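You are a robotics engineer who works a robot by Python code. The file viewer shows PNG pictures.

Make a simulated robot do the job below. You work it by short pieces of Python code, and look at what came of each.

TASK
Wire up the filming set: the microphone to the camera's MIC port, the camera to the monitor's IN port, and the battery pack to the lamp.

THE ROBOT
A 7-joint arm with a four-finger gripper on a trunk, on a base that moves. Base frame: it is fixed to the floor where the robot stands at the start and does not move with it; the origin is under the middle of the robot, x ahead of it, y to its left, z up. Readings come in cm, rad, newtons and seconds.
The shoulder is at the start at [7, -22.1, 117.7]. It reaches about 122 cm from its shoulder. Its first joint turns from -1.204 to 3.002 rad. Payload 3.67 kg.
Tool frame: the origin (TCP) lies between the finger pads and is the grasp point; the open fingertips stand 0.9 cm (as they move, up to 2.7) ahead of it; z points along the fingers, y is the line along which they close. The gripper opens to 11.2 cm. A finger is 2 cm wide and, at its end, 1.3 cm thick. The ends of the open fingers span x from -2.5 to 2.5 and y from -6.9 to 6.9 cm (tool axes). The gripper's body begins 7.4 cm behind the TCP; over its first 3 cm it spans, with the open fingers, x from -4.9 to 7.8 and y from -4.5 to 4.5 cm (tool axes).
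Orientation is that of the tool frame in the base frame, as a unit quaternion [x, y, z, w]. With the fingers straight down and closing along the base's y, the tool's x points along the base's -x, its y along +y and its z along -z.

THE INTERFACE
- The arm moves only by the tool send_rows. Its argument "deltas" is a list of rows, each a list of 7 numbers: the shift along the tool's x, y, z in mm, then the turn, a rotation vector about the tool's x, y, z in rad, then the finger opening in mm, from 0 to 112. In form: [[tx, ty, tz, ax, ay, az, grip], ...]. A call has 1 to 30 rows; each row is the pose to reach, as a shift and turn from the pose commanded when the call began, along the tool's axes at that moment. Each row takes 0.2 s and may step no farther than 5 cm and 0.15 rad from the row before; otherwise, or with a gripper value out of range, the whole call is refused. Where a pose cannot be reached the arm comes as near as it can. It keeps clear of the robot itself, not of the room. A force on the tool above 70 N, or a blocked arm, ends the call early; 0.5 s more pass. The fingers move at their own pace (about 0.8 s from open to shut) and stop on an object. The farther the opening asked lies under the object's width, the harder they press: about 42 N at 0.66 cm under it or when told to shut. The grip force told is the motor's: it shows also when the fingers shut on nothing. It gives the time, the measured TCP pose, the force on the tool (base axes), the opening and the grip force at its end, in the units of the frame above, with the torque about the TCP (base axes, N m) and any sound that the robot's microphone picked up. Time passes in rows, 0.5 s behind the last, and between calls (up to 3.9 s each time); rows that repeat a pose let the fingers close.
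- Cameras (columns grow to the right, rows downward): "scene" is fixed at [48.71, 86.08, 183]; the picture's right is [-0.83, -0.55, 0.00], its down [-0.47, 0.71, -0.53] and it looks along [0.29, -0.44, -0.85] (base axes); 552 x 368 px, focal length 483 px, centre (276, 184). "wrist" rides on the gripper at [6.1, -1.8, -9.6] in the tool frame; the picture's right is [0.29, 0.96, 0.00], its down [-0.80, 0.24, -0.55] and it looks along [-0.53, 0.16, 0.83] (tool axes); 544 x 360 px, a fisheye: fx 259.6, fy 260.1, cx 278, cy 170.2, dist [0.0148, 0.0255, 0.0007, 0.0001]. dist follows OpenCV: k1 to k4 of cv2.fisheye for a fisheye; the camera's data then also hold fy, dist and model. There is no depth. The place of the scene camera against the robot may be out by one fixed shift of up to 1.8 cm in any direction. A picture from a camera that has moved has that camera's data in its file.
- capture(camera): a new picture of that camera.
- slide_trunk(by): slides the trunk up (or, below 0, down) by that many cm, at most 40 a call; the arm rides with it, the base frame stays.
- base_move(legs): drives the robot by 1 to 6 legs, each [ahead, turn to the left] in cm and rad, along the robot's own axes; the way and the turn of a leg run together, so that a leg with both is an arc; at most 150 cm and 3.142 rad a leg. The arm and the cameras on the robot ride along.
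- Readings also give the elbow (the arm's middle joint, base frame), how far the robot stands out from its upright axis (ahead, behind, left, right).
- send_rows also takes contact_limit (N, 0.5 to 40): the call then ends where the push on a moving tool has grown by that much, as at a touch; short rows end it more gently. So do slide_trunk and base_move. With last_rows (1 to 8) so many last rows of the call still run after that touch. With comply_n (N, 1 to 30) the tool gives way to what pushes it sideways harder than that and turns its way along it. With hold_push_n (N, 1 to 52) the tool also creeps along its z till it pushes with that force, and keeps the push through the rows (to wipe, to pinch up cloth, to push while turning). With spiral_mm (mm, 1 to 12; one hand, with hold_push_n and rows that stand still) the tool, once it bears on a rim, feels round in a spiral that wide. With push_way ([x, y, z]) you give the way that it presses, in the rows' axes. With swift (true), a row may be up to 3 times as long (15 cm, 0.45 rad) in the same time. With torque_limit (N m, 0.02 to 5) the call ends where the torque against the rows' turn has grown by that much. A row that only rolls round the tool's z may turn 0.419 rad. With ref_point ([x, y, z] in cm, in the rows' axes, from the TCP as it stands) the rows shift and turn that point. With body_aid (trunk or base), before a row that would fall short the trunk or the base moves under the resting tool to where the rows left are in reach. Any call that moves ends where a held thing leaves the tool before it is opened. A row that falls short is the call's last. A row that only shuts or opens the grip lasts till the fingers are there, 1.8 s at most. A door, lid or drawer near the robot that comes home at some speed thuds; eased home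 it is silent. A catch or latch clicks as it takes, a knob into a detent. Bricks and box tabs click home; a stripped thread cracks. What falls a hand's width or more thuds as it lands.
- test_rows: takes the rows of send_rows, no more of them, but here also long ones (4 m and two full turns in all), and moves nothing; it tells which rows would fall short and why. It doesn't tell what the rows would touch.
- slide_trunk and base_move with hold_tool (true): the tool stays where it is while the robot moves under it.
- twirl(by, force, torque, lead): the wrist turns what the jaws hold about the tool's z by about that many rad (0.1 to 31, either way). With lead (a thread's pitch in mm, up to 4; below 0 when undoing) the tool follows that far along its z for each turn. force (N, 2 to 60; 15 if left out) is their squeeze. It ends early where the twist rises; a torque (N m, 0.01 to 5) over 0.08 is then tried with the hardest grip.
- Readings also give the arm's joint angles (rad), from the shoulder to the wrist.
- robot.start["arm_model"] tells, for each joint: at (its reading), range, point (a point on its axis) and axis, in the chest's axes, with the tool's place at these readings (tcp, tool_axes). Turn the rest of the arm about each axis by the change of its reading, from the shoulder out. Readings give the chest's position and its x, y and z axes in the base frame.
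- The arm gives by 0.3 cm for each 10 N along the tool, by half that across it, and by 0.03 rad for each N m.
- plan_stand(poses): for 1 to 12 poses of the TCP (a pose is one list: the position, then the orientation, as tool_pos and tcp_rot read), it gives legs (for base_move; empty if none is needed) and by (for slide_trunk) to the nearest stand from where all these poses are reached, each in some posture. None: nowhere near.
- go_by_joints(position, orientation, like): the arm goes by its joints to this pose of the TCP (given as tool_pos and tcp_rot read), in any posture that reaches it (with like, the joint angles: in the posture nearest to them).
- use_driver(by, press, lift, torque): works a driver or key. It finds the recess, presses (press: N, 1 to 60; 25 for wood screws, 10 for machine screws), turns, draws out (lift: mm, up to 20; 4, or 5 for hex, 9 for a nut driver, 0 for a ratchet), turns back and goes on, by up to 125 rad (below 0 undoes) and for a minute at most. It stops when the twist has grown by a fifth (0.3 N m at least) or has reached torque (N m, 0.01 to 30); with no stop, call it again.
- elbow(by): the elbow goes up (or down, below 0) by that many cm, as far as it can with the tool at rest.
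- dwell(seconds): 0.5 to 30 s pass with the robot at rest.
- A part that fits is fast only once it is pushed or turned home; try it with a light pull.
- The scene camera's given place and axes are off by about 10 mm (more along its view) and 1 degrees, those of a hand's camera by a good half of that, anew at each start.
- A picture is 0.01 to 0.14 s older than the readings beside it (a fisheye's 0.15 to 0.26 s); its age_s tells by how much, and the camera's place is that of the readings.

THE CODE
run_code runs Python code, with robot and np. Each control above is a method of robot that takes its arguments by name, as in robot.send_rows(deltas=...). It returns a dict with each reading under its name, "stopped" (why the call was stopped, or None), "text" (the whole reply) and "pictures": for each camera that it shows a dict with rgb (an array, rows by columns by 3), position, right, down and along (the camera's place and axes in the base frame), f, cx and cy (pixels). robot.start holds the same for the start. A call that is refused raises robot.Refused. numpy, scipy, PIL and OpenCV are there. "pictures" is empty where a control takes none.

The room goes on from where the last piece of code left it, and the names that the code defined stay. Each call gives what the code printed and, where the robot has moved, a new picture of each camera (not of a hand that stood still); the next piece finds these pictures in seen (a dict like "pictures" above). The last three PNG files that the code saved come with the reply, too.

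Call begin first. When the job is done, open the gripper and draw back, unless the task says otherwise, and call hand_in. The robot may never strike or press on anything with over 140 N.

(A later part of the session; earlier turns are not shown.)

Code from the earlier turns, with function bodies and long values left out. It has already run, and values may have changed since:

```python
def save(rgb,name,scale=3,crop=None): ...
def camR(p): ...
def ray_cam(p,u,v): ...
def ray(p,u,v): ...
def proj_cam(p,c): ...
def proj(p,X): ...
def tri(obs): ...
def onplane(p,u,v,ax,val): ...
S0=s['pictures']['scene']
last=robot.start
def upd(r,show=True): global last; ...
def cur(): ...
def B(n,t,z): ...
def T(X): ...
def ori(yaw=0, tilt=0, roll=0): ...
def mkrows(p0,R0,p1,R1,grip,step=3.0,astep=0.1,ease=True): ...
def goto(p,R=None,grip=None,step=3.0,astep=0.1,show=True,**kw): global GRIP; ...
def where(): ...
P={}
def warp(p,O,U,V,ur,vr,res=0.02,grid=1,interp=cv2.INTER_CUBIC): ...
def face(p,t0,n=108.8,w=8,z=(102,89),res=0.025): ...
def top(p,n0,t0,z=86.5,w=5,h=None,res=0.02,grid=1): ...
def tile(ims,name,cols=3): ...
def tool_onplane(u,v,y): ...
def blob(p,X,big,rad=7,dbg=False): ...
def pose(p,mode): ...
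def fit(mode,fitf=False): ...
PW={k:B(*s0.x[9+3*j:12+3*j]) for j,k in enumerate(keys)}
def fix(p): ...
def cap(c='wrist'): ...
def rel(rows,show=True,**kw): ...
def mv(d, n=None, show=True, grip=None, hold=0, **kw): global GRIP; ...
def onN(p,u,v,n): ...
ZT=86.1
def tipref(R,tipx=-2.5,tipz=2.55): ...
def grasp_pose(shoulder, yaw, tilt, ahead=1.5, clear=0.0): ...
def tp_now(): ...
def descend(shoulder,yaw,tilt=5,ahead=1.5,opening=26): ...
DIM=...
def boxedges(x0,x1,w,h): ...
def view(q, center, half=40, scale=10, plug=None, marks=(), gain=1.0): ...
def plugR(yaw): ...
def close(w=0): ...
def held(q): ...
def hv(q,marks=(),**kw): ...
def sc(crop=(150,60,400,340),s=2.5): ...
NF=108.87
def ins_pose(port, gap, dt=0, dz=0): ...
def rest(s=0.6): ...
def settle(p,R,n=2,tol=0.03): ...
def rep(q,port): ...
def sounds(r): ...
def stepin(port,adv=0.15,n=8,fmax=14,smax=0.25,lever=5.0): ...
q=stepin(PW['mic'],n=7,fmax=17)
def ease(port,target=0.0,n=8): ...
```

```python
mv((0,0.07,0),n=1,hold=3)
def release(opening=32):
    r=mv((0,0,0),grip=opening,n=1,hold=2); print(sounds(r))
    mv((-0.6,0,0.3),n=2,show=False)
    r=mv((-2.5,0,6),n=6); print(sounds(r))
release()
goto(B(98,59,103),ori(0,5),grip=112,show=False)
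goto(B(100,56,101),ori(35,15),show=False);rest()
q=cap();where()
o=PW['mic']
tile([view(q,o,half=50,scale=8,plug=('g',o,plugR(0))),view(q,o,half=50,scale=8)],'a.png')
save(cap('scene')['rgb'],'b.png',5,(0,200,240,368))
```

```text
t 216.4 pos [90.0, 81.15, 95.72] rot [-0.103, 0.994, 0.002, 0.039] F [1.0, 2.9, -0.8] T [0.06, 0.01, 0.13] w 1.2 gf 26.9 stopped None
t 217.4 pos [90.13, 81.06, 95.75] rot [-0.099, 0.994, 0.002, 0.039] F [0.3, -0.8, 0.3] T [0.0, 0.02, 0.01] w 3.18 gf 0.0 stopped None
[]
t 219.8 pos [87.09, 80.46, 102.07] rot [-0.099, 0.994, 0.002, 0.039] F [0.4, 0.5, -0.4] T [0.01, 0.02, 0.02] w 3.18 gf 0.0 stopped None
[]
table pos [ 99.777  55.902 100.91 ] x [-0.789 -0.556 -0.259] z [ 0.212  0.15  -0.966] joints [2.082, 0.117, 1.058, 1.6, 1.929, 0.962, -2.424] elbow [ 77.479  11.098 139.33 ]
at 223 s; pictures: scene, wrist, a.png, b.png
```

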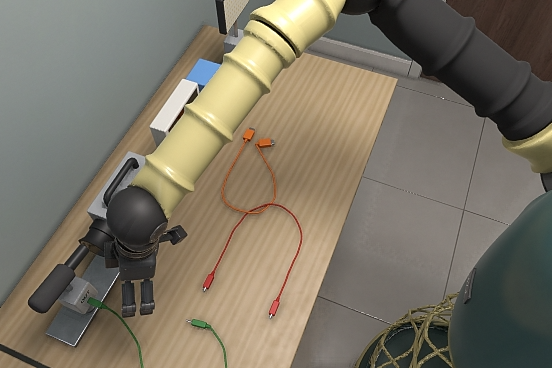

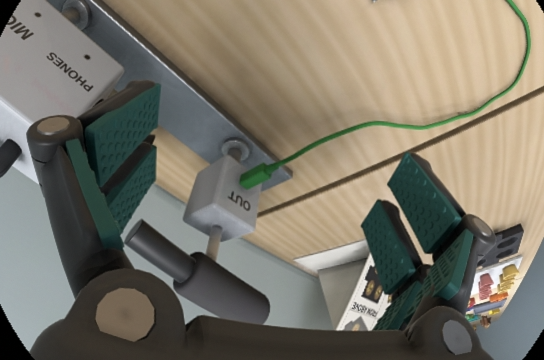

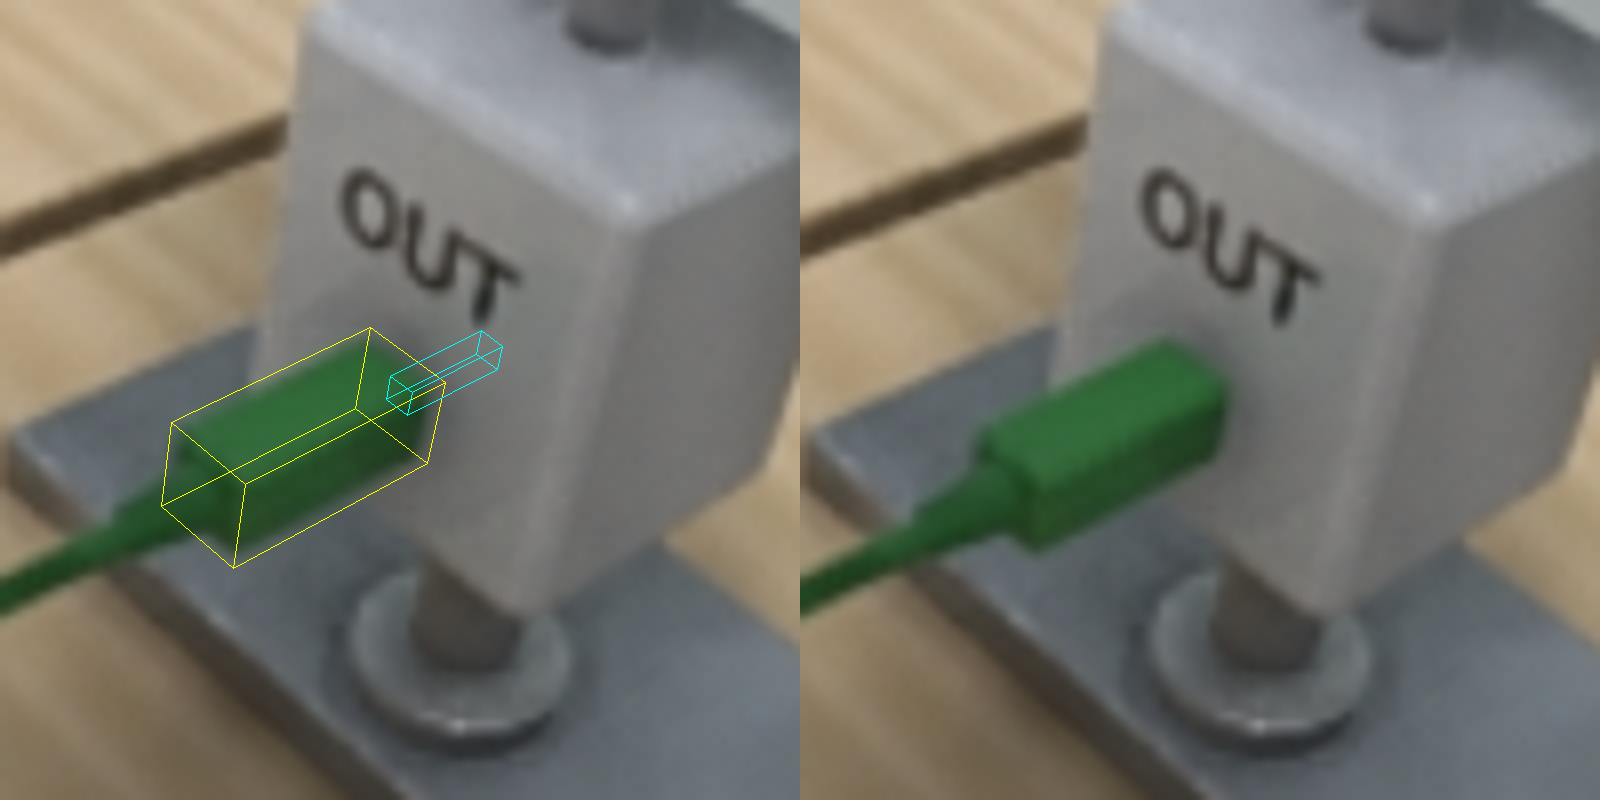

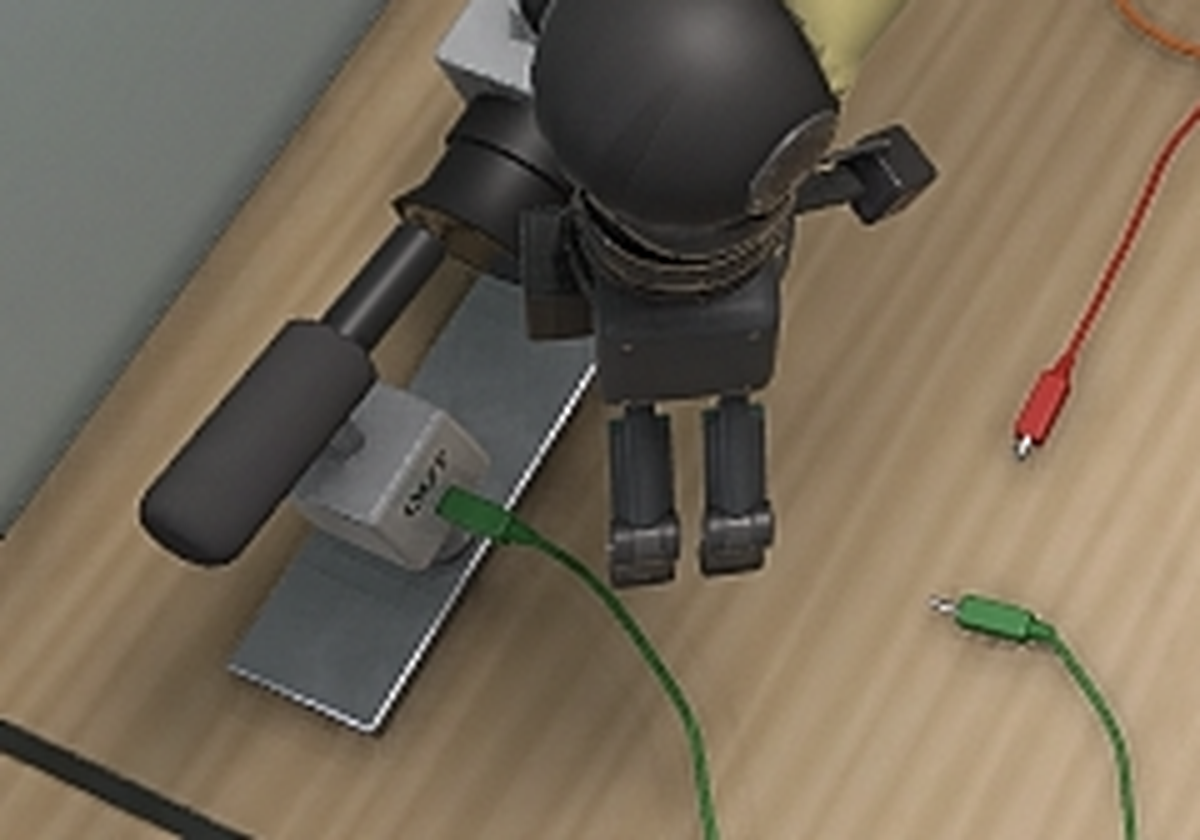

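```python
goto(B(92,50,112),ori(0,-10),show=False)
goto(B(92,45,122),ori(0,-22),show=False);rest();qm=cap();where()
top(qm,88,38,z=ZT+0.3,w=40,h=22,res=0.05,grid=5).save('a.png')
goto(B(94,20,108),ori(-45,0),grip=50,show=False)
goto(B(97,12,97),ori(-90,5),show=False);rest();q=cap();P['o2']=q;where()
top(q,96,11,z=ZT+1.1,w=7,h=6,res=0.0125,grid=1).save('b.png')
```

```text
table pos [ 91.984  45.032 122.09 ] x [-0.928  0.006  0.372] z [-0.372 -0.003 -0.928] joints [2.227, 0.229, 1.147, 1.431, 2.564, 1.658, -2.117] elbow [ 73.027   5.496 145.97 ]
table pos [96.741 12.062 97.02 ] x [-0.     0.996 -0.089] z [-0.008 -0.089 -0.996] joints [2.388, 0.497, 0.459, 1.862, 2.155, 0.962, -0.806] elbow [ 65.428  -9.272 147.01 ]
at 233 s; pictures: scene, wrist, a.png, b.png
```

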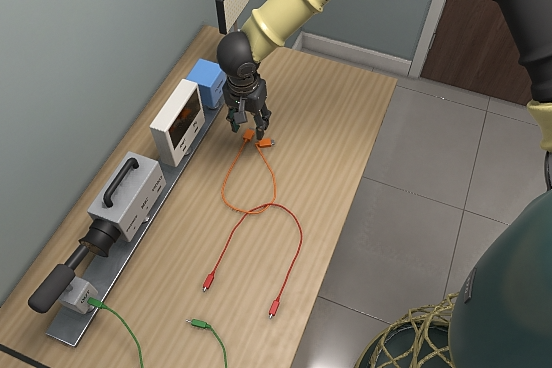

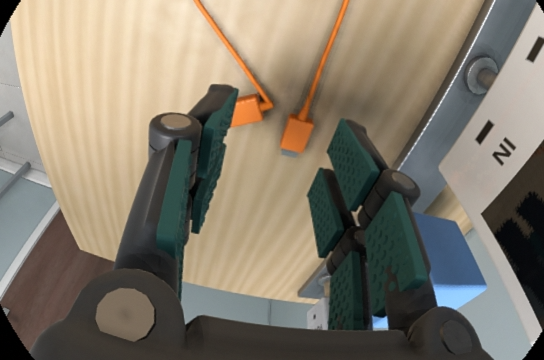

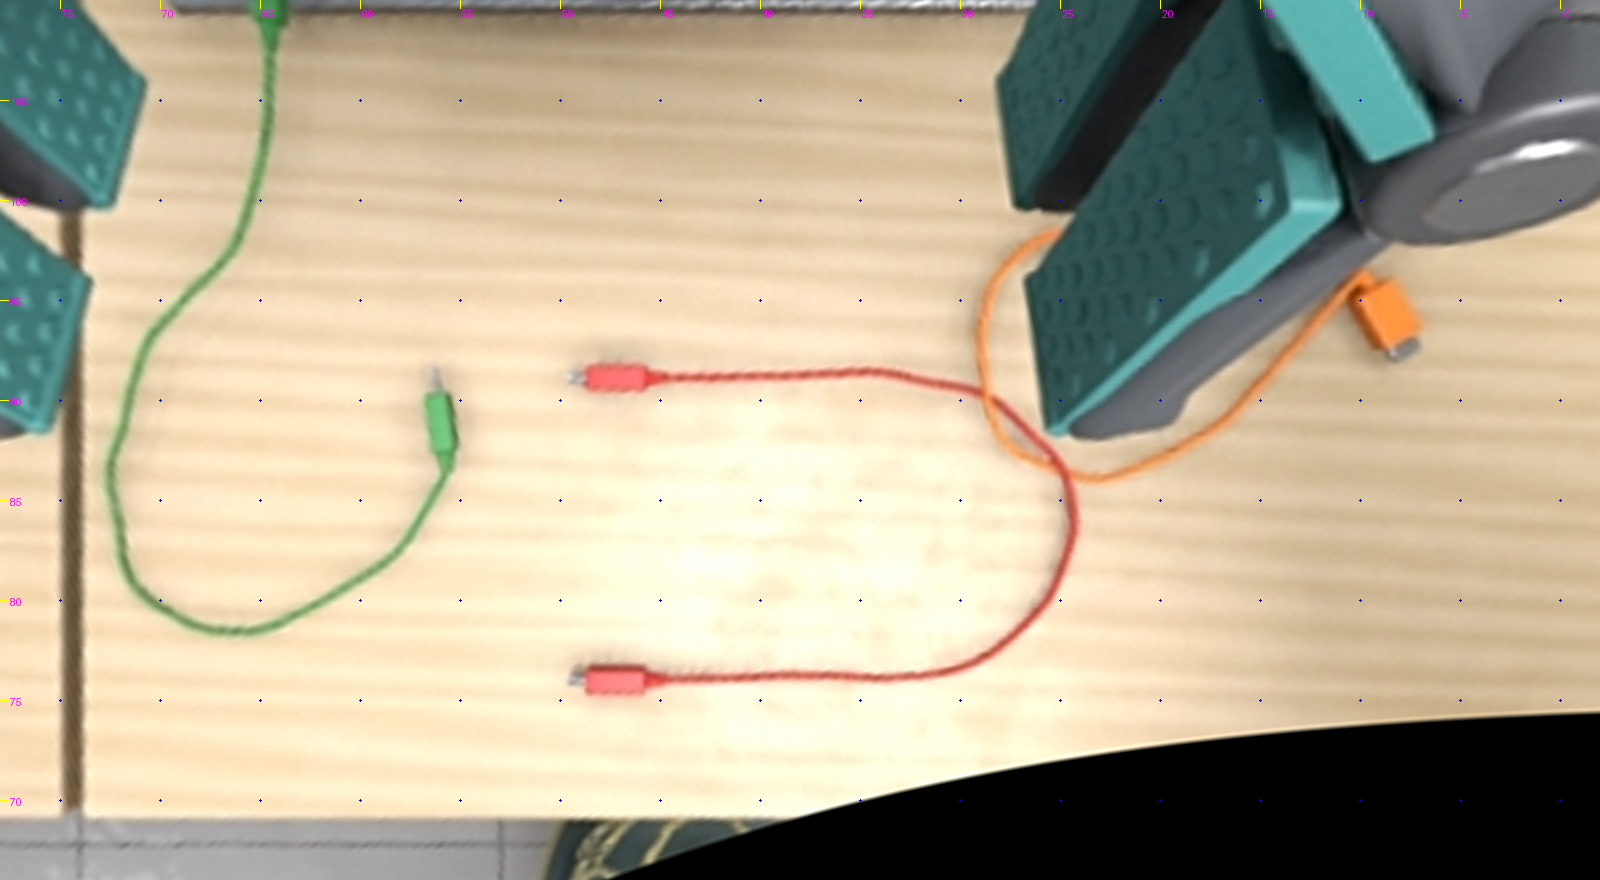

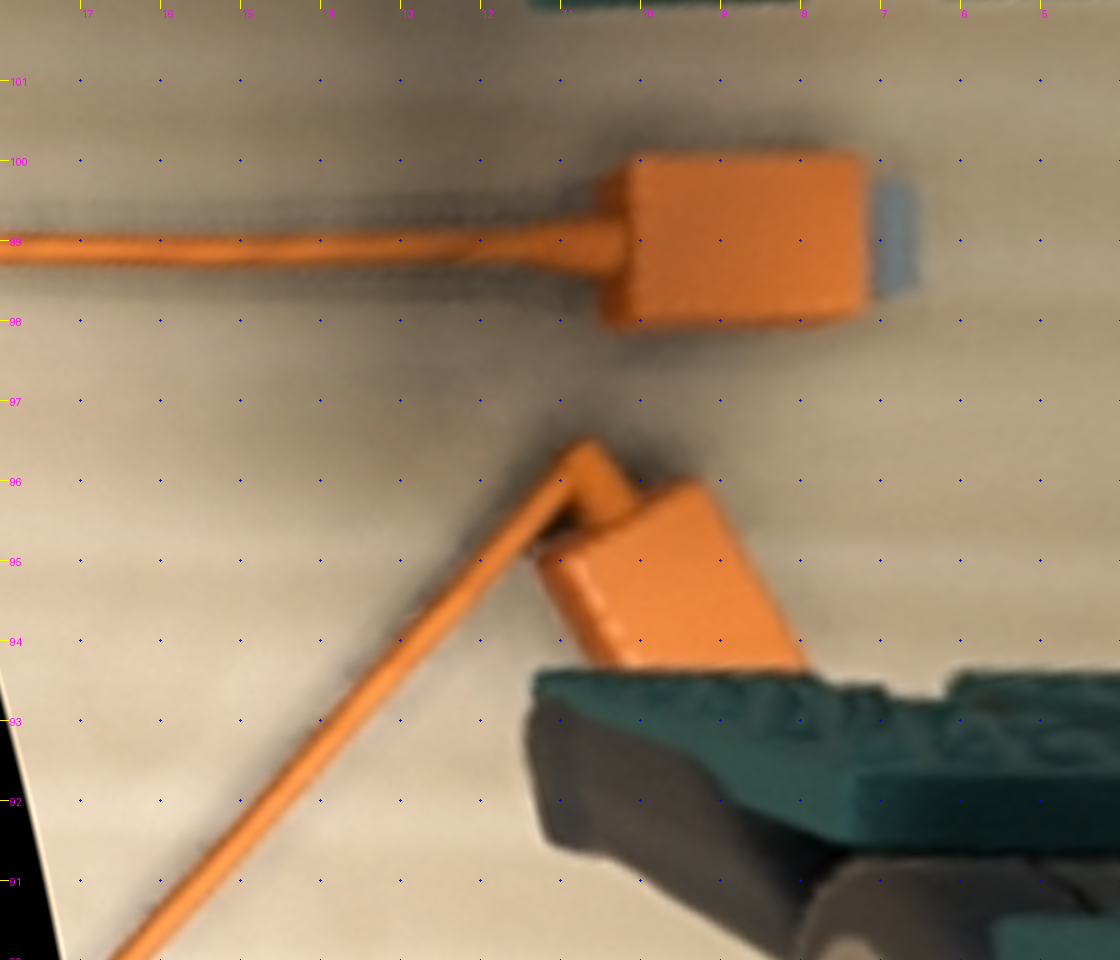

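```python
DIM['o'].update(L=3.0,W=2.1,H=1.0,pin=0.9)
def descend(shoulder,yaw,tilt=5,ahead=1.4,opening=26):
    p,R=grasp_pose(shoulder,yaw,tilt,ahead,clear=1.6)
    goto(p,R,grip=opening,show=False,step=2); mv((0,0,0),show=False)
    q=settle(p,R); print('hover err',T(q['tp']-p))
    r=mv((0,0,-1.1),n=5,contact_limit=4,show=False)
    if not r['stopped']: r=mv((0,0,-1.0),n=14,contact_limit=2.5,show=False)
    rest(0.5);q=cap(); print(r['stopped'],'lowest tip z',(q['tp']+tipref(q['tR'],2.5))[2],'err',T(q['tp']-p),'F',last['wrist_force'])
    return q
q=descend((99.13,7.15),-89.5,5,1.4,28)
o=B(99.03,7.15,ZT+0.5);Rp=plugR(-89.5)
view(q,o,plug=('o',o,Rp),gain=1.4,half=60,scale=8).save('a.png')
```

```text
hover err [ 0.044 -0.142 -0.096]
stopped in row 6: the force on the tool changed by as much as was asked; the commanded pose now lies on the row's line, as far along as the tool got lowest tip z 86.27805465166529 err [ 0.17   0.027 -1.424] F [-0.2, 0.0, 1.5]
at 242 s; pictures: scene, wrist, a.png
```

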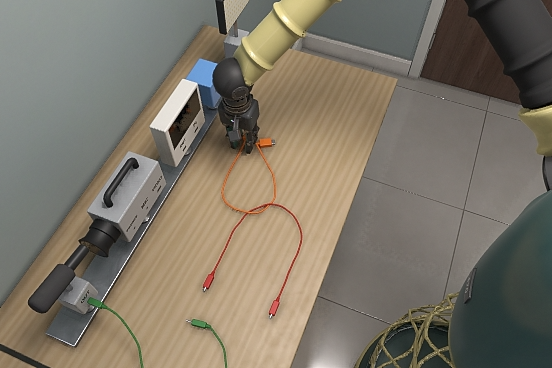

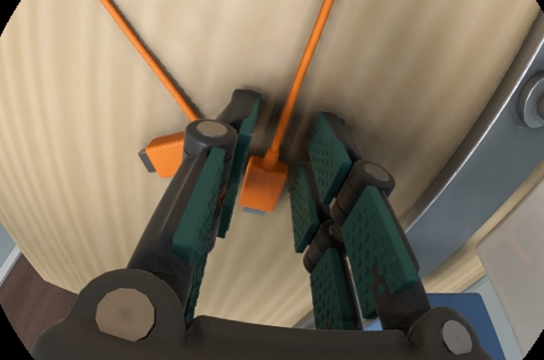

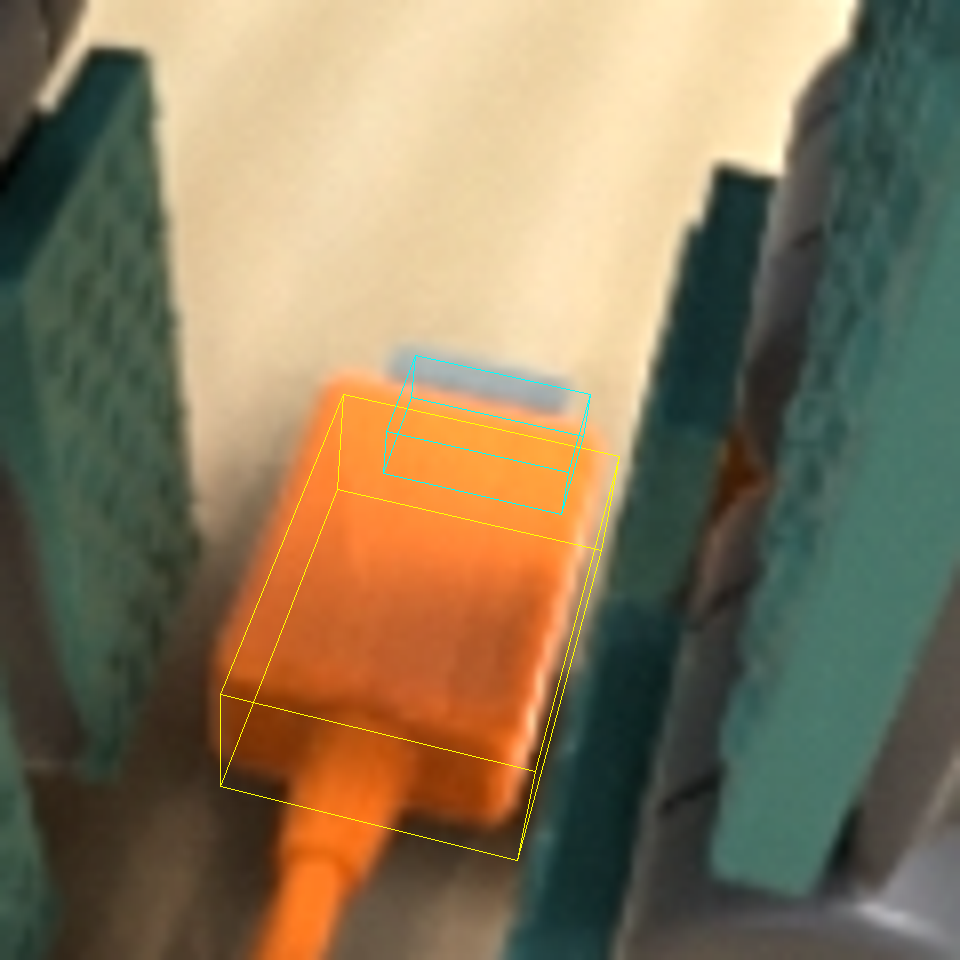

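```python
mv((-0.15,0,0.03),hold=1,show=False)
close(10)
q=cap(); 
def table_hold(kind,q,ahead):
    # plug lying on the table, which the rear fingertips just touch
    up=q['tR'].T@np.array([0,0,1.]); up[1]=0; up/=np.linalg.norm(up)
    f=np.cross([0,1.,0],up); 
    if f[0]>0: f=-f
    Rh=np.c_[f,np.cross(up,f),up]
    rear=np.array([2.5,0,2.55]); front=np.array([-2.5,0,2.55])
    o=front+f*ahead; o=o-up*((o-rear)@up)+up*(DIM[kind]['H']/2-0.05)
    return (kind,o,Rh)
HOLD=table_hold('o',q,1.45); print(HOLD)
ims=[hv(q)]
mv((0,1,8),n=8,show=False)
goto(B(93,22,108),ori(-30,5),step=1.5,astep=0.08,show=False)
goto(B(86,36,109),ori(30,5),step=1.5,astep=0.08,show=False)
goto(B(83,50,105),ori(70,5),step=1.5,astep=0.08);where()
rest();ims.append(hv(cap()))
tile(ims,'a.png')
```

```text
t 243.2 pos [94.72, 30.78, 88.96] rot [0.628, 0.777, -0.027, 0.034] F [0.3, -0.6, 0.2] T [0.02, -0.04, 0.0] w 2.12 gf 41.9 stopped None
('o', array([-3.947,  0.   ,  2.652]), array([[-0.996,  0.   , -0.086],
       [ 0.   ,  1.   ,  0.   ],
       [ 0.086,  0.   , -0.996]]))
t 254.3 pos [71.3, 65.65, 104.71] rot [-0.651, 0.758, 0.026, 0.033] F [-0.2, 0.0, -0.6] T [-0.03, 0.0, -0.02] w 2.12 gf 42.1 stopped None
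table pos [ 82.997  50.052 104.71 ] x [-0.344 -0.935 -0.084] z [ 0.032  0.077 -0.996] joints [2.152, 0.271, 1.183, 1.941, 2.018, 1.124, -2.876] elbow [ 74.841   3.584 142.54 ]
at 255 s; pictures: scene, wrist, a.png
```

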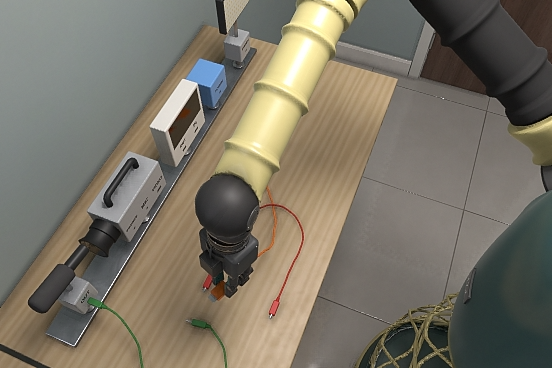

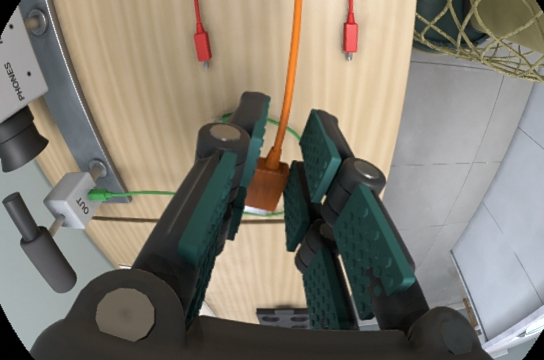

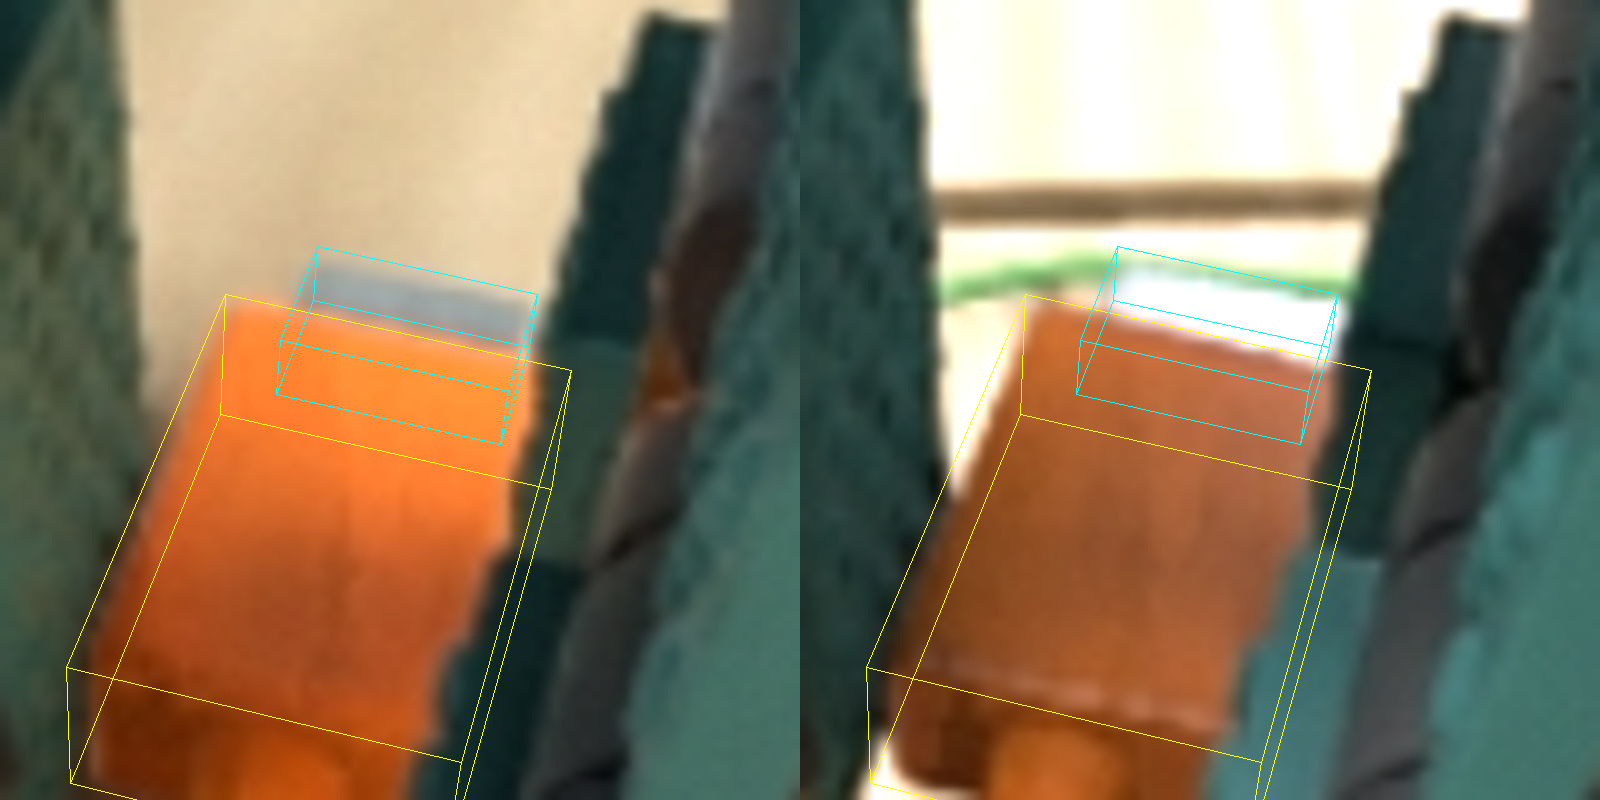

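```python
goto(B(83,56,107),ori(70,5),step=1.0,show=False)
goto(B(83,54,97),ori(72,5),step=1.0,show=False)
goto(B(82.5,49.5,91),ori(72,5),step=1.0,show=False);where()
r=mv((0,0,-3),n=20,contact_limit=3)
mv((0,0,0),grip=32,n=1,hold=2,show=False);mv((0,0,10),show=False)
goto(B(90,52,112),ori(0,-10),grip=112,show=False)
goto(B(99,38,122),ori(0,-22),show=False);rest();qm=cap();where()
top(qm,88,38,z=ZT+0.3,w=40,h=22,res=0.05,grid=5).save('a.png')
```

```text
table pos [82.622 49.618 90.95 ] x [-0.304 -0.949 -0.084] z [ 0.028  0.079 -0.996] joints [2.026, 0.22, 1.045, 1.981, 1.829, 0.958, -2.817] elbow [ 78.395   5.889 136.45 ]
t 264.9 pos [71.05, 64.91, 89.01] rot [-0.667, 0.743, 0.029, 0.032] F [-0.6, 0.5, 1.6] T [0.0, 0.01, 0.02] w 2.12 gf 42.1 stopped stopped in row 15: the force on the tool changed by as much as was asked; the commanded pose now lies on the row's line, as far along as the tool got
table pos [ 98.759  37.83  122.13 ] x [-0.929  0.     0.37 ] z [-0.37  -0.004 -0.929] joints [2.22, 0.26, 1.054, 1.306, 2.538, 1.728, -2.286] elbow [ 73.057   3.693 145.03 ]
at 273 s; pictures: scene, wrist, a.png
```

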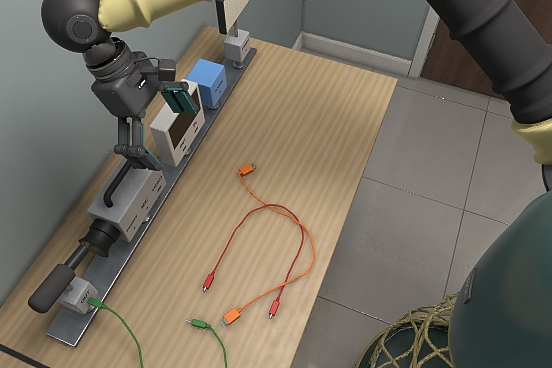

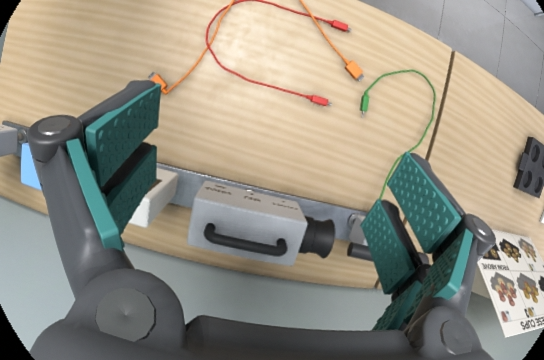

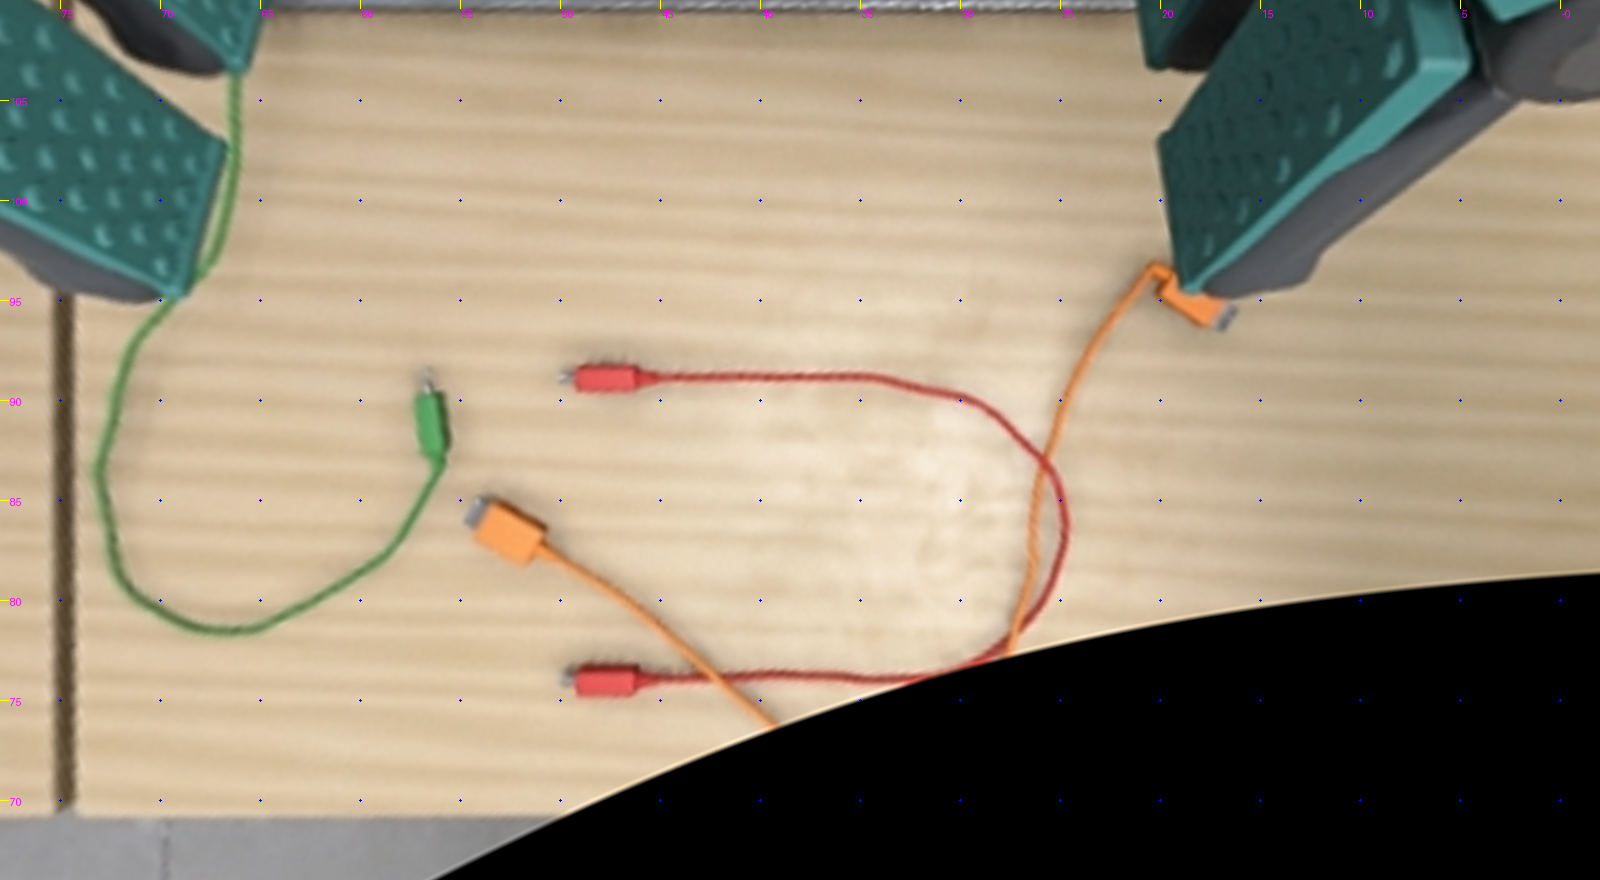

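```python
goto(B(90,15,106),ori(0,10),show=False)
goto(B(96,14,93),ori(20,35),show=False);rest();q1=cap();where()
goto(B(104,17.5,93),ori(0,45),show=False);rest();q2=cap();where()
goto(B(96,20,100),ori(0,10),show=False)
goto(B(96,22,96),ori(-120,5),grip=50,show=False);rest();q3=cap();where()
tile([view(q1,B(94,17,86.6),half=40,scale=10),warp(q2,B(NF,0,0),B(0,1,0),B(0,0,1),(18.4,14.4),(95.5,91.5),0.005,0.5),top(q3,95,19,z=ZT+1.0,w=4,h=4,res=0.01,grid=0.5)],'a.png',2)
```

```text
table pos [95.86  13.743 93.16 ] x [-0.772 -0.286 -0.568] z [ 0.538  0.184 -0.823] joints [2.224, 0.913, 0.677, 2.178, 1.087, 0.702, -2.026] elbow [ 59.508 -25.863 133.71 ]
table pos [104.089  17.553  93.05 ] x [-0.707  0.    -0.707] z [ 0.707  0.012 -0.707] joints [2.04, 0.764, 0.836, 2.066, 0.77, 0.927, -1.466] elbow [ 67.871 -19.998 131.33 ]
table pos [96.032 22.128 96.29 ] x [ 0.494  0.866 -0.082] z [-0.043 -0.07  -0.997] joints [2.22, 0.501, 0.735, 1.84, 2.061, 1.105, -0.089] elbow [ 70.056  -8.35  142.11 ]
at 288 s; pictures: scene, wrist, a.png
```

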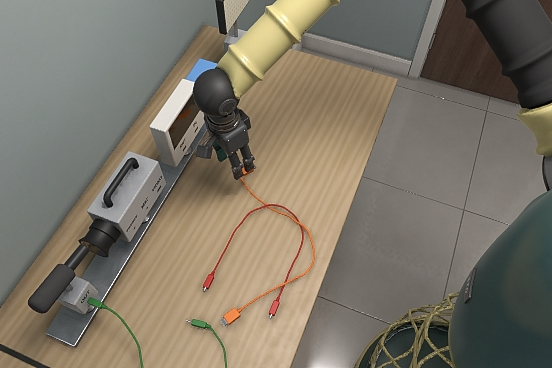

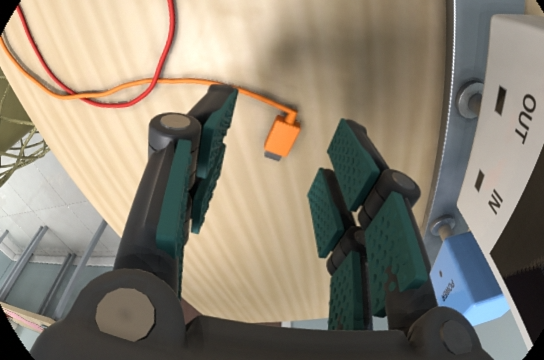

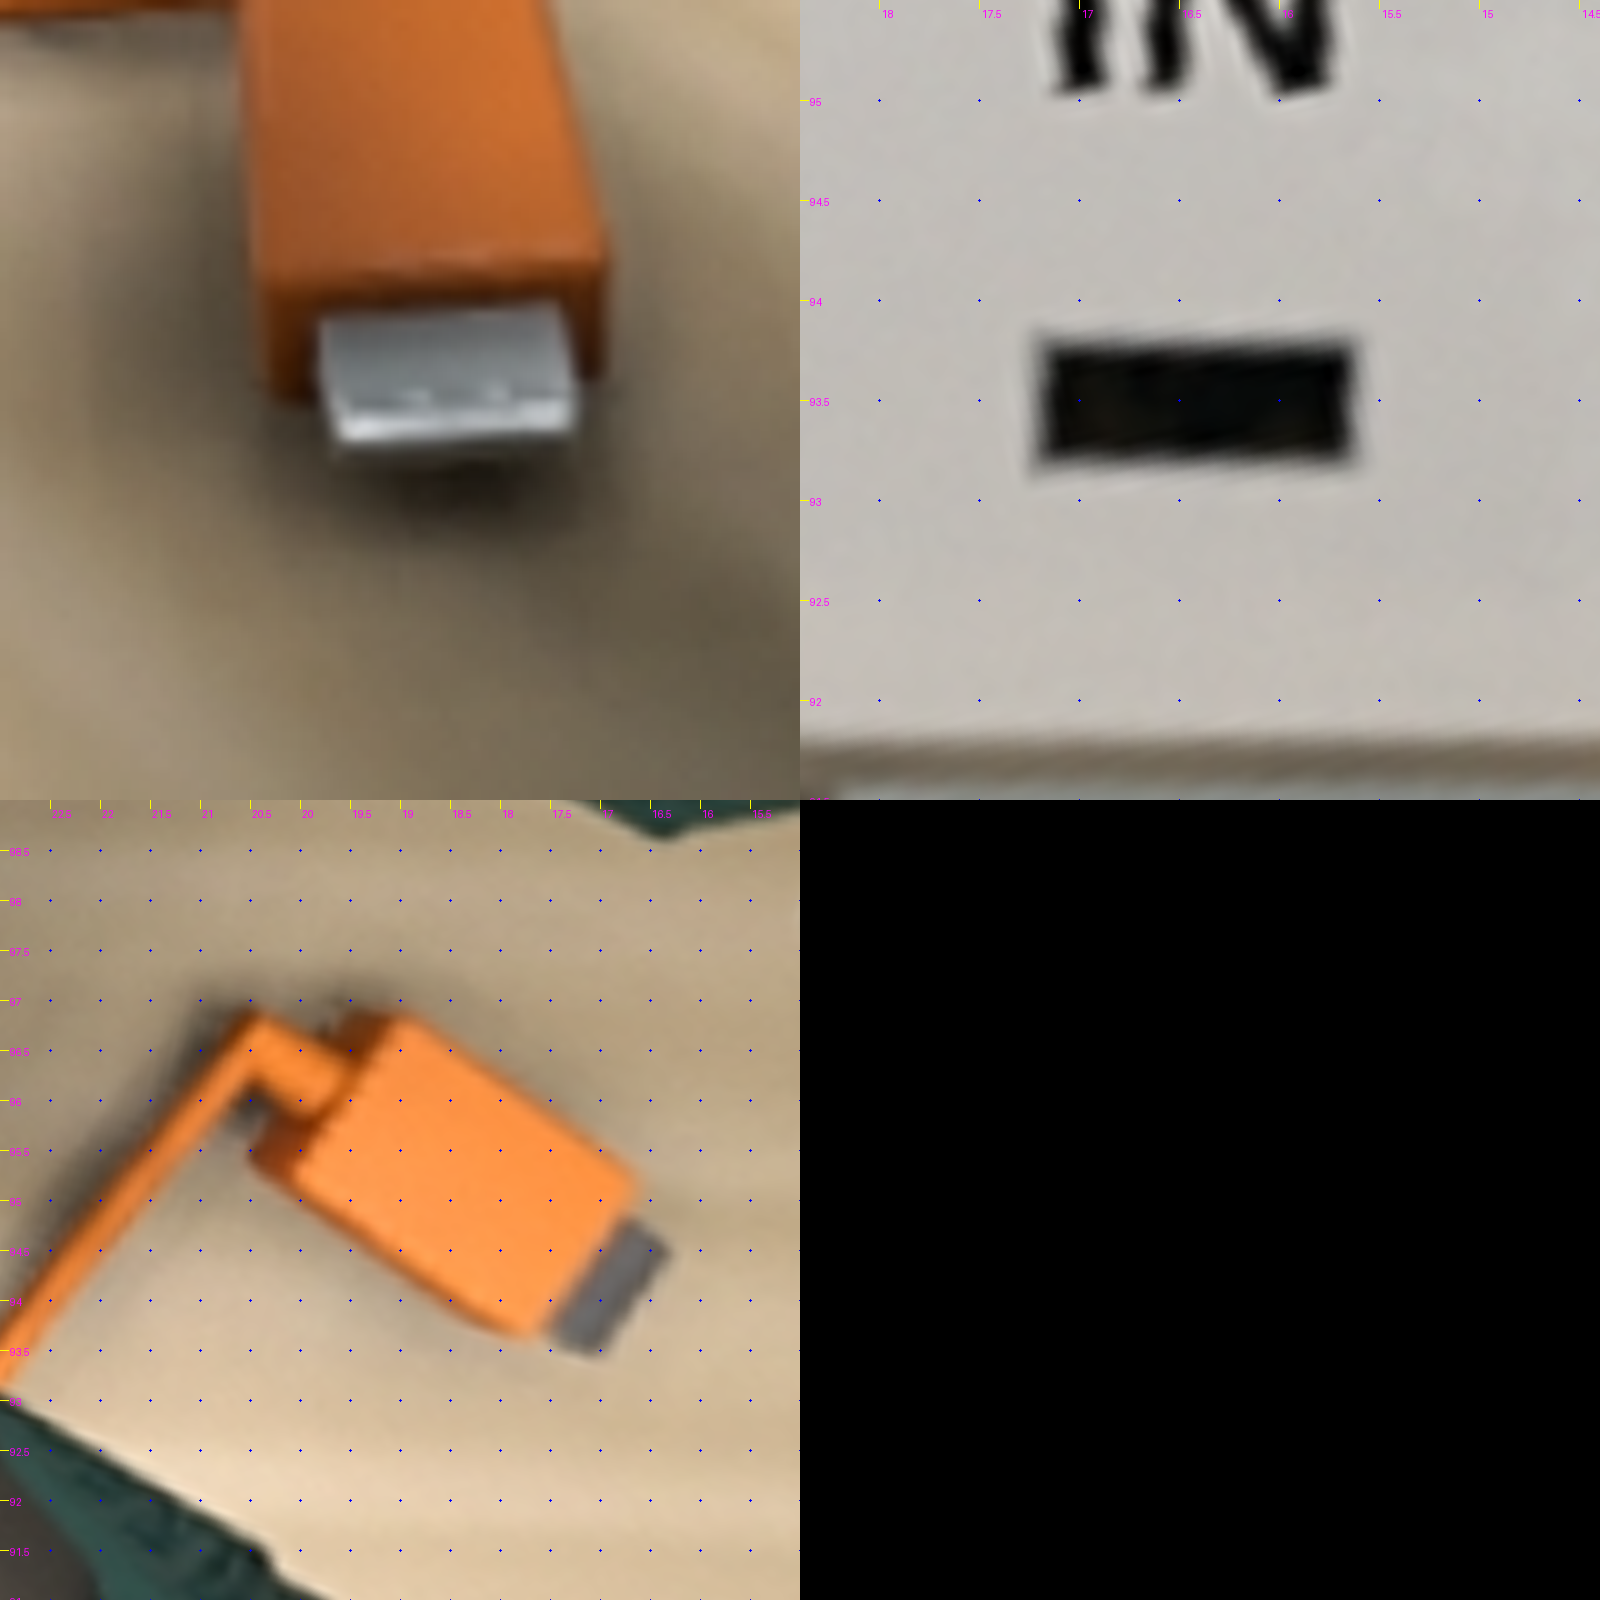

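```python
for nm,uv,y in [('box low',(1462,200),30.6),('box up',(1503,115),30.6),('body low',(1487,252),32.6),('tip',(1400,418),35)]:
    print(nm,onplane(S0,uv[0]/3,uv[1]/3,1,y)-[45.88,28.12,126.98])
b=blob(q2,PW['IN'],True);print(b, onN(q2,*b[0],NF))
q=descend((94.38,17.07),-125.5,5.5,1.5,30)
o=B(94.38,17.07,ZT+0.5);Rp=plugR(-125.5)
view(q,o,plug=('o',o,Rp),gain=1.2,half=70,scale=7).save('a.png')
```

```text
box low [5.661 2.48  9.27 ]
box up [ 5.731  2.48  14.089]
body low [3.617 4.48  8.897]
tip [ 3.42  6.88 -0.36]
(array([241.484, 190.195]), np.float64(253.61031414563286)) [108.87   16.417  93.488]
hover err [-0.188  0.018 -0.056]
stopped in row 7: the force on the tool changed by as much as was asked; the commanded pose now lies on the row's line, as far along as the tool got lowest tip z 86.06875947153176 err [-0.199 -0.071 -1.636] F [0.8, -0.6, 1.3]
at 296 s; pictures: scene, wrist, a.png
```

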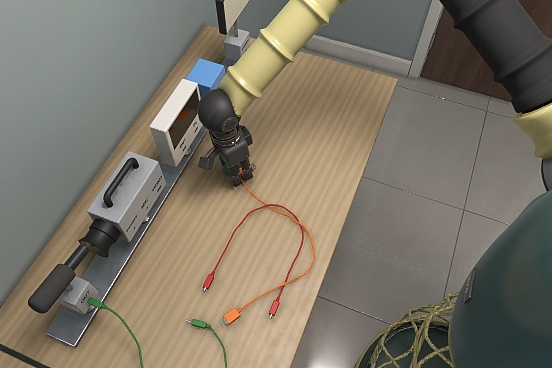

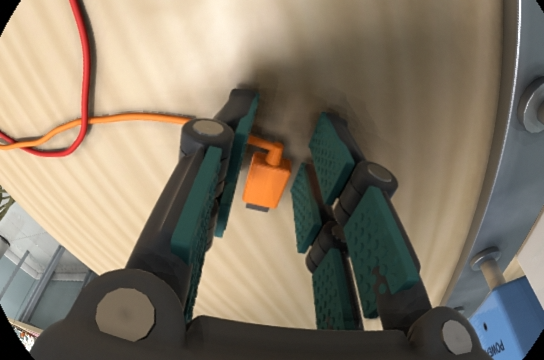

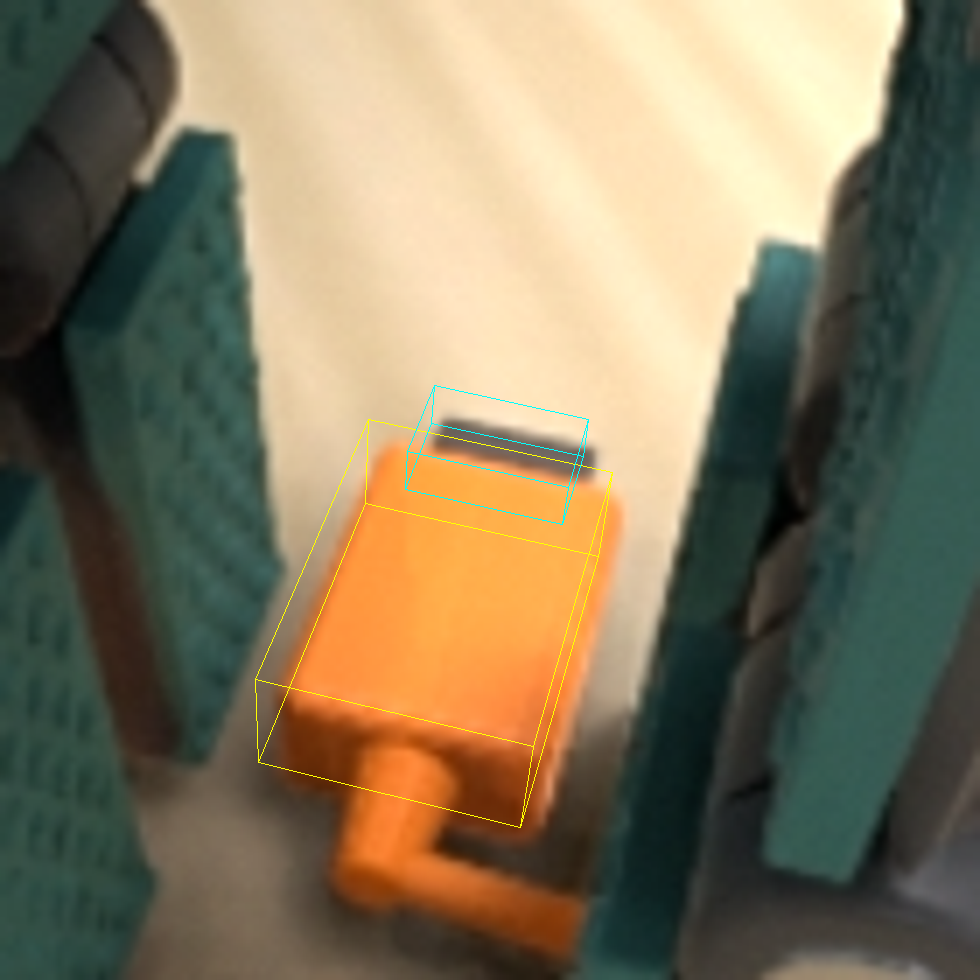

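```python
mv((0.1,0.0,0.03),hold=1,show=False)
ims=[]
for w in (24,20.5,10):
    close(w);q=cap();HOLD=table_hold('o',q,1.4);ims.append(hv(q,half=36,scale=9))
tile(ims,'a.png')
```

```text
t 297.7 pos [90.77, 39.61, 89.04] rot [0.838, 0.543, -0.04, 0.026] F [0.6, 0.3, 0.5] T [0.02, 0.02, -0.02] w 2.4 gf 0.1 stopped None
t 298.7 pos [90.79, 39.46, 88.97] rot [0.838, 0.543, -0.04, 0.026] F [-0.1, 0.5, 1.7] T [0.04, -0.01, -0.02] w 2.13 gf 3.0 stopped None
t 299.9 pos [90.76, 39.51, 88.96] rot [0.838, 0.543, -0.04, 0.026] F [-0.2, -0.7, 0.2] T [-0.03, -0.02, -0.02] w 2.13 gf 37.8 stopped None
at 300 s; pictures: scene, wrist, a.png
```

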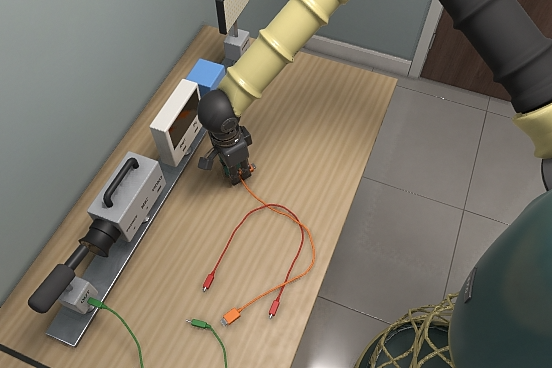

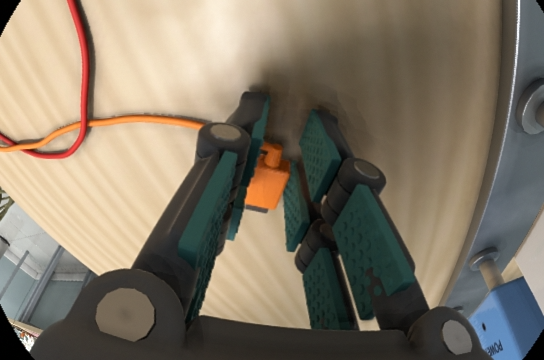

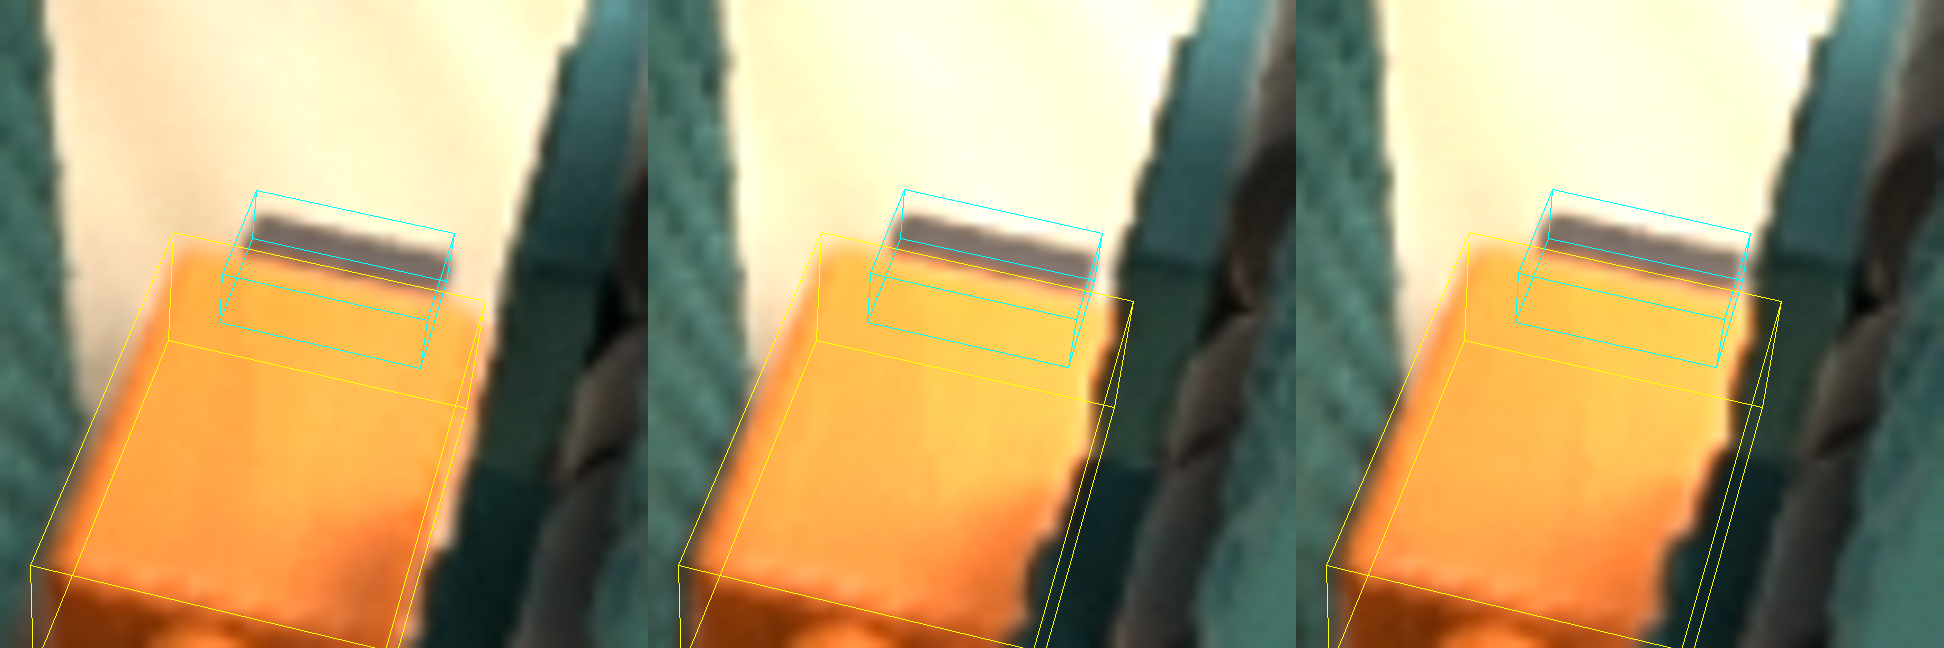

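```python
HOLD=table_hold('o',q,1.35); HOLD[1][1]=-0.02
mv((0,0,7),n=7,show=False)
goto(B(96,17,97),ori(-60,5.5),step=1.5,astep=0.08,show=False)
goto(B(97,15,97),ori(0,5.5),step=1.5,astep=0.08,show=False);where()
p,R=ins_pose(PW['IN'],4); goto(p,R,step=1.0,show=False)
qa=settle(p,R);rep(qa,PW['IN'])
p,R=ins_pose(PW['IN'],1.5,dt=-0.5); goto(p,R,step=1,show=False)
qb=settle(p,R);rep(qb,PW['IN']);where()
tile([hv(qa,marks=[PW['IN']],half=55,scale=7),hv(qb,marks=[PW['IN']],half=55,scale=7)],'a.png')
save(cap('scene')['rgb'],'b.png',3,(100,60,380,368))
```

```text
table pos [96.793 14.961 96.89 ] x [-0.995  0.003 -0.096] z [ 0.096 -0.004 -0.995] joints [2.136, 0.766, 0.895, 1.916, 1.789, 1.159, -2.145] elbow [ 66.339 -19.9   134.8  ]
tip-port [-3.838 -0.092 -0.071] axis [ 1.     0.003 -0.004] F [ 0.982  0.31  -0.3  ]
tip-port [-1.414 -0.428  0.087] axis [1.    0.003 0.001] F [-0.532 -0.606 -0.4  ]
table pos [102.4   16.03  95.95] x [-0.995 -0.003 -0.095] z [ 0.095  0.005 -0.995] joints [2.073, 0.698, 0.918, 1.77, 1.822, 1.148, -2.224] elbow [ 69.008 -16.832 133.92 ]
at 316 s; pictures: scene, wrist, a.png, b.png
```

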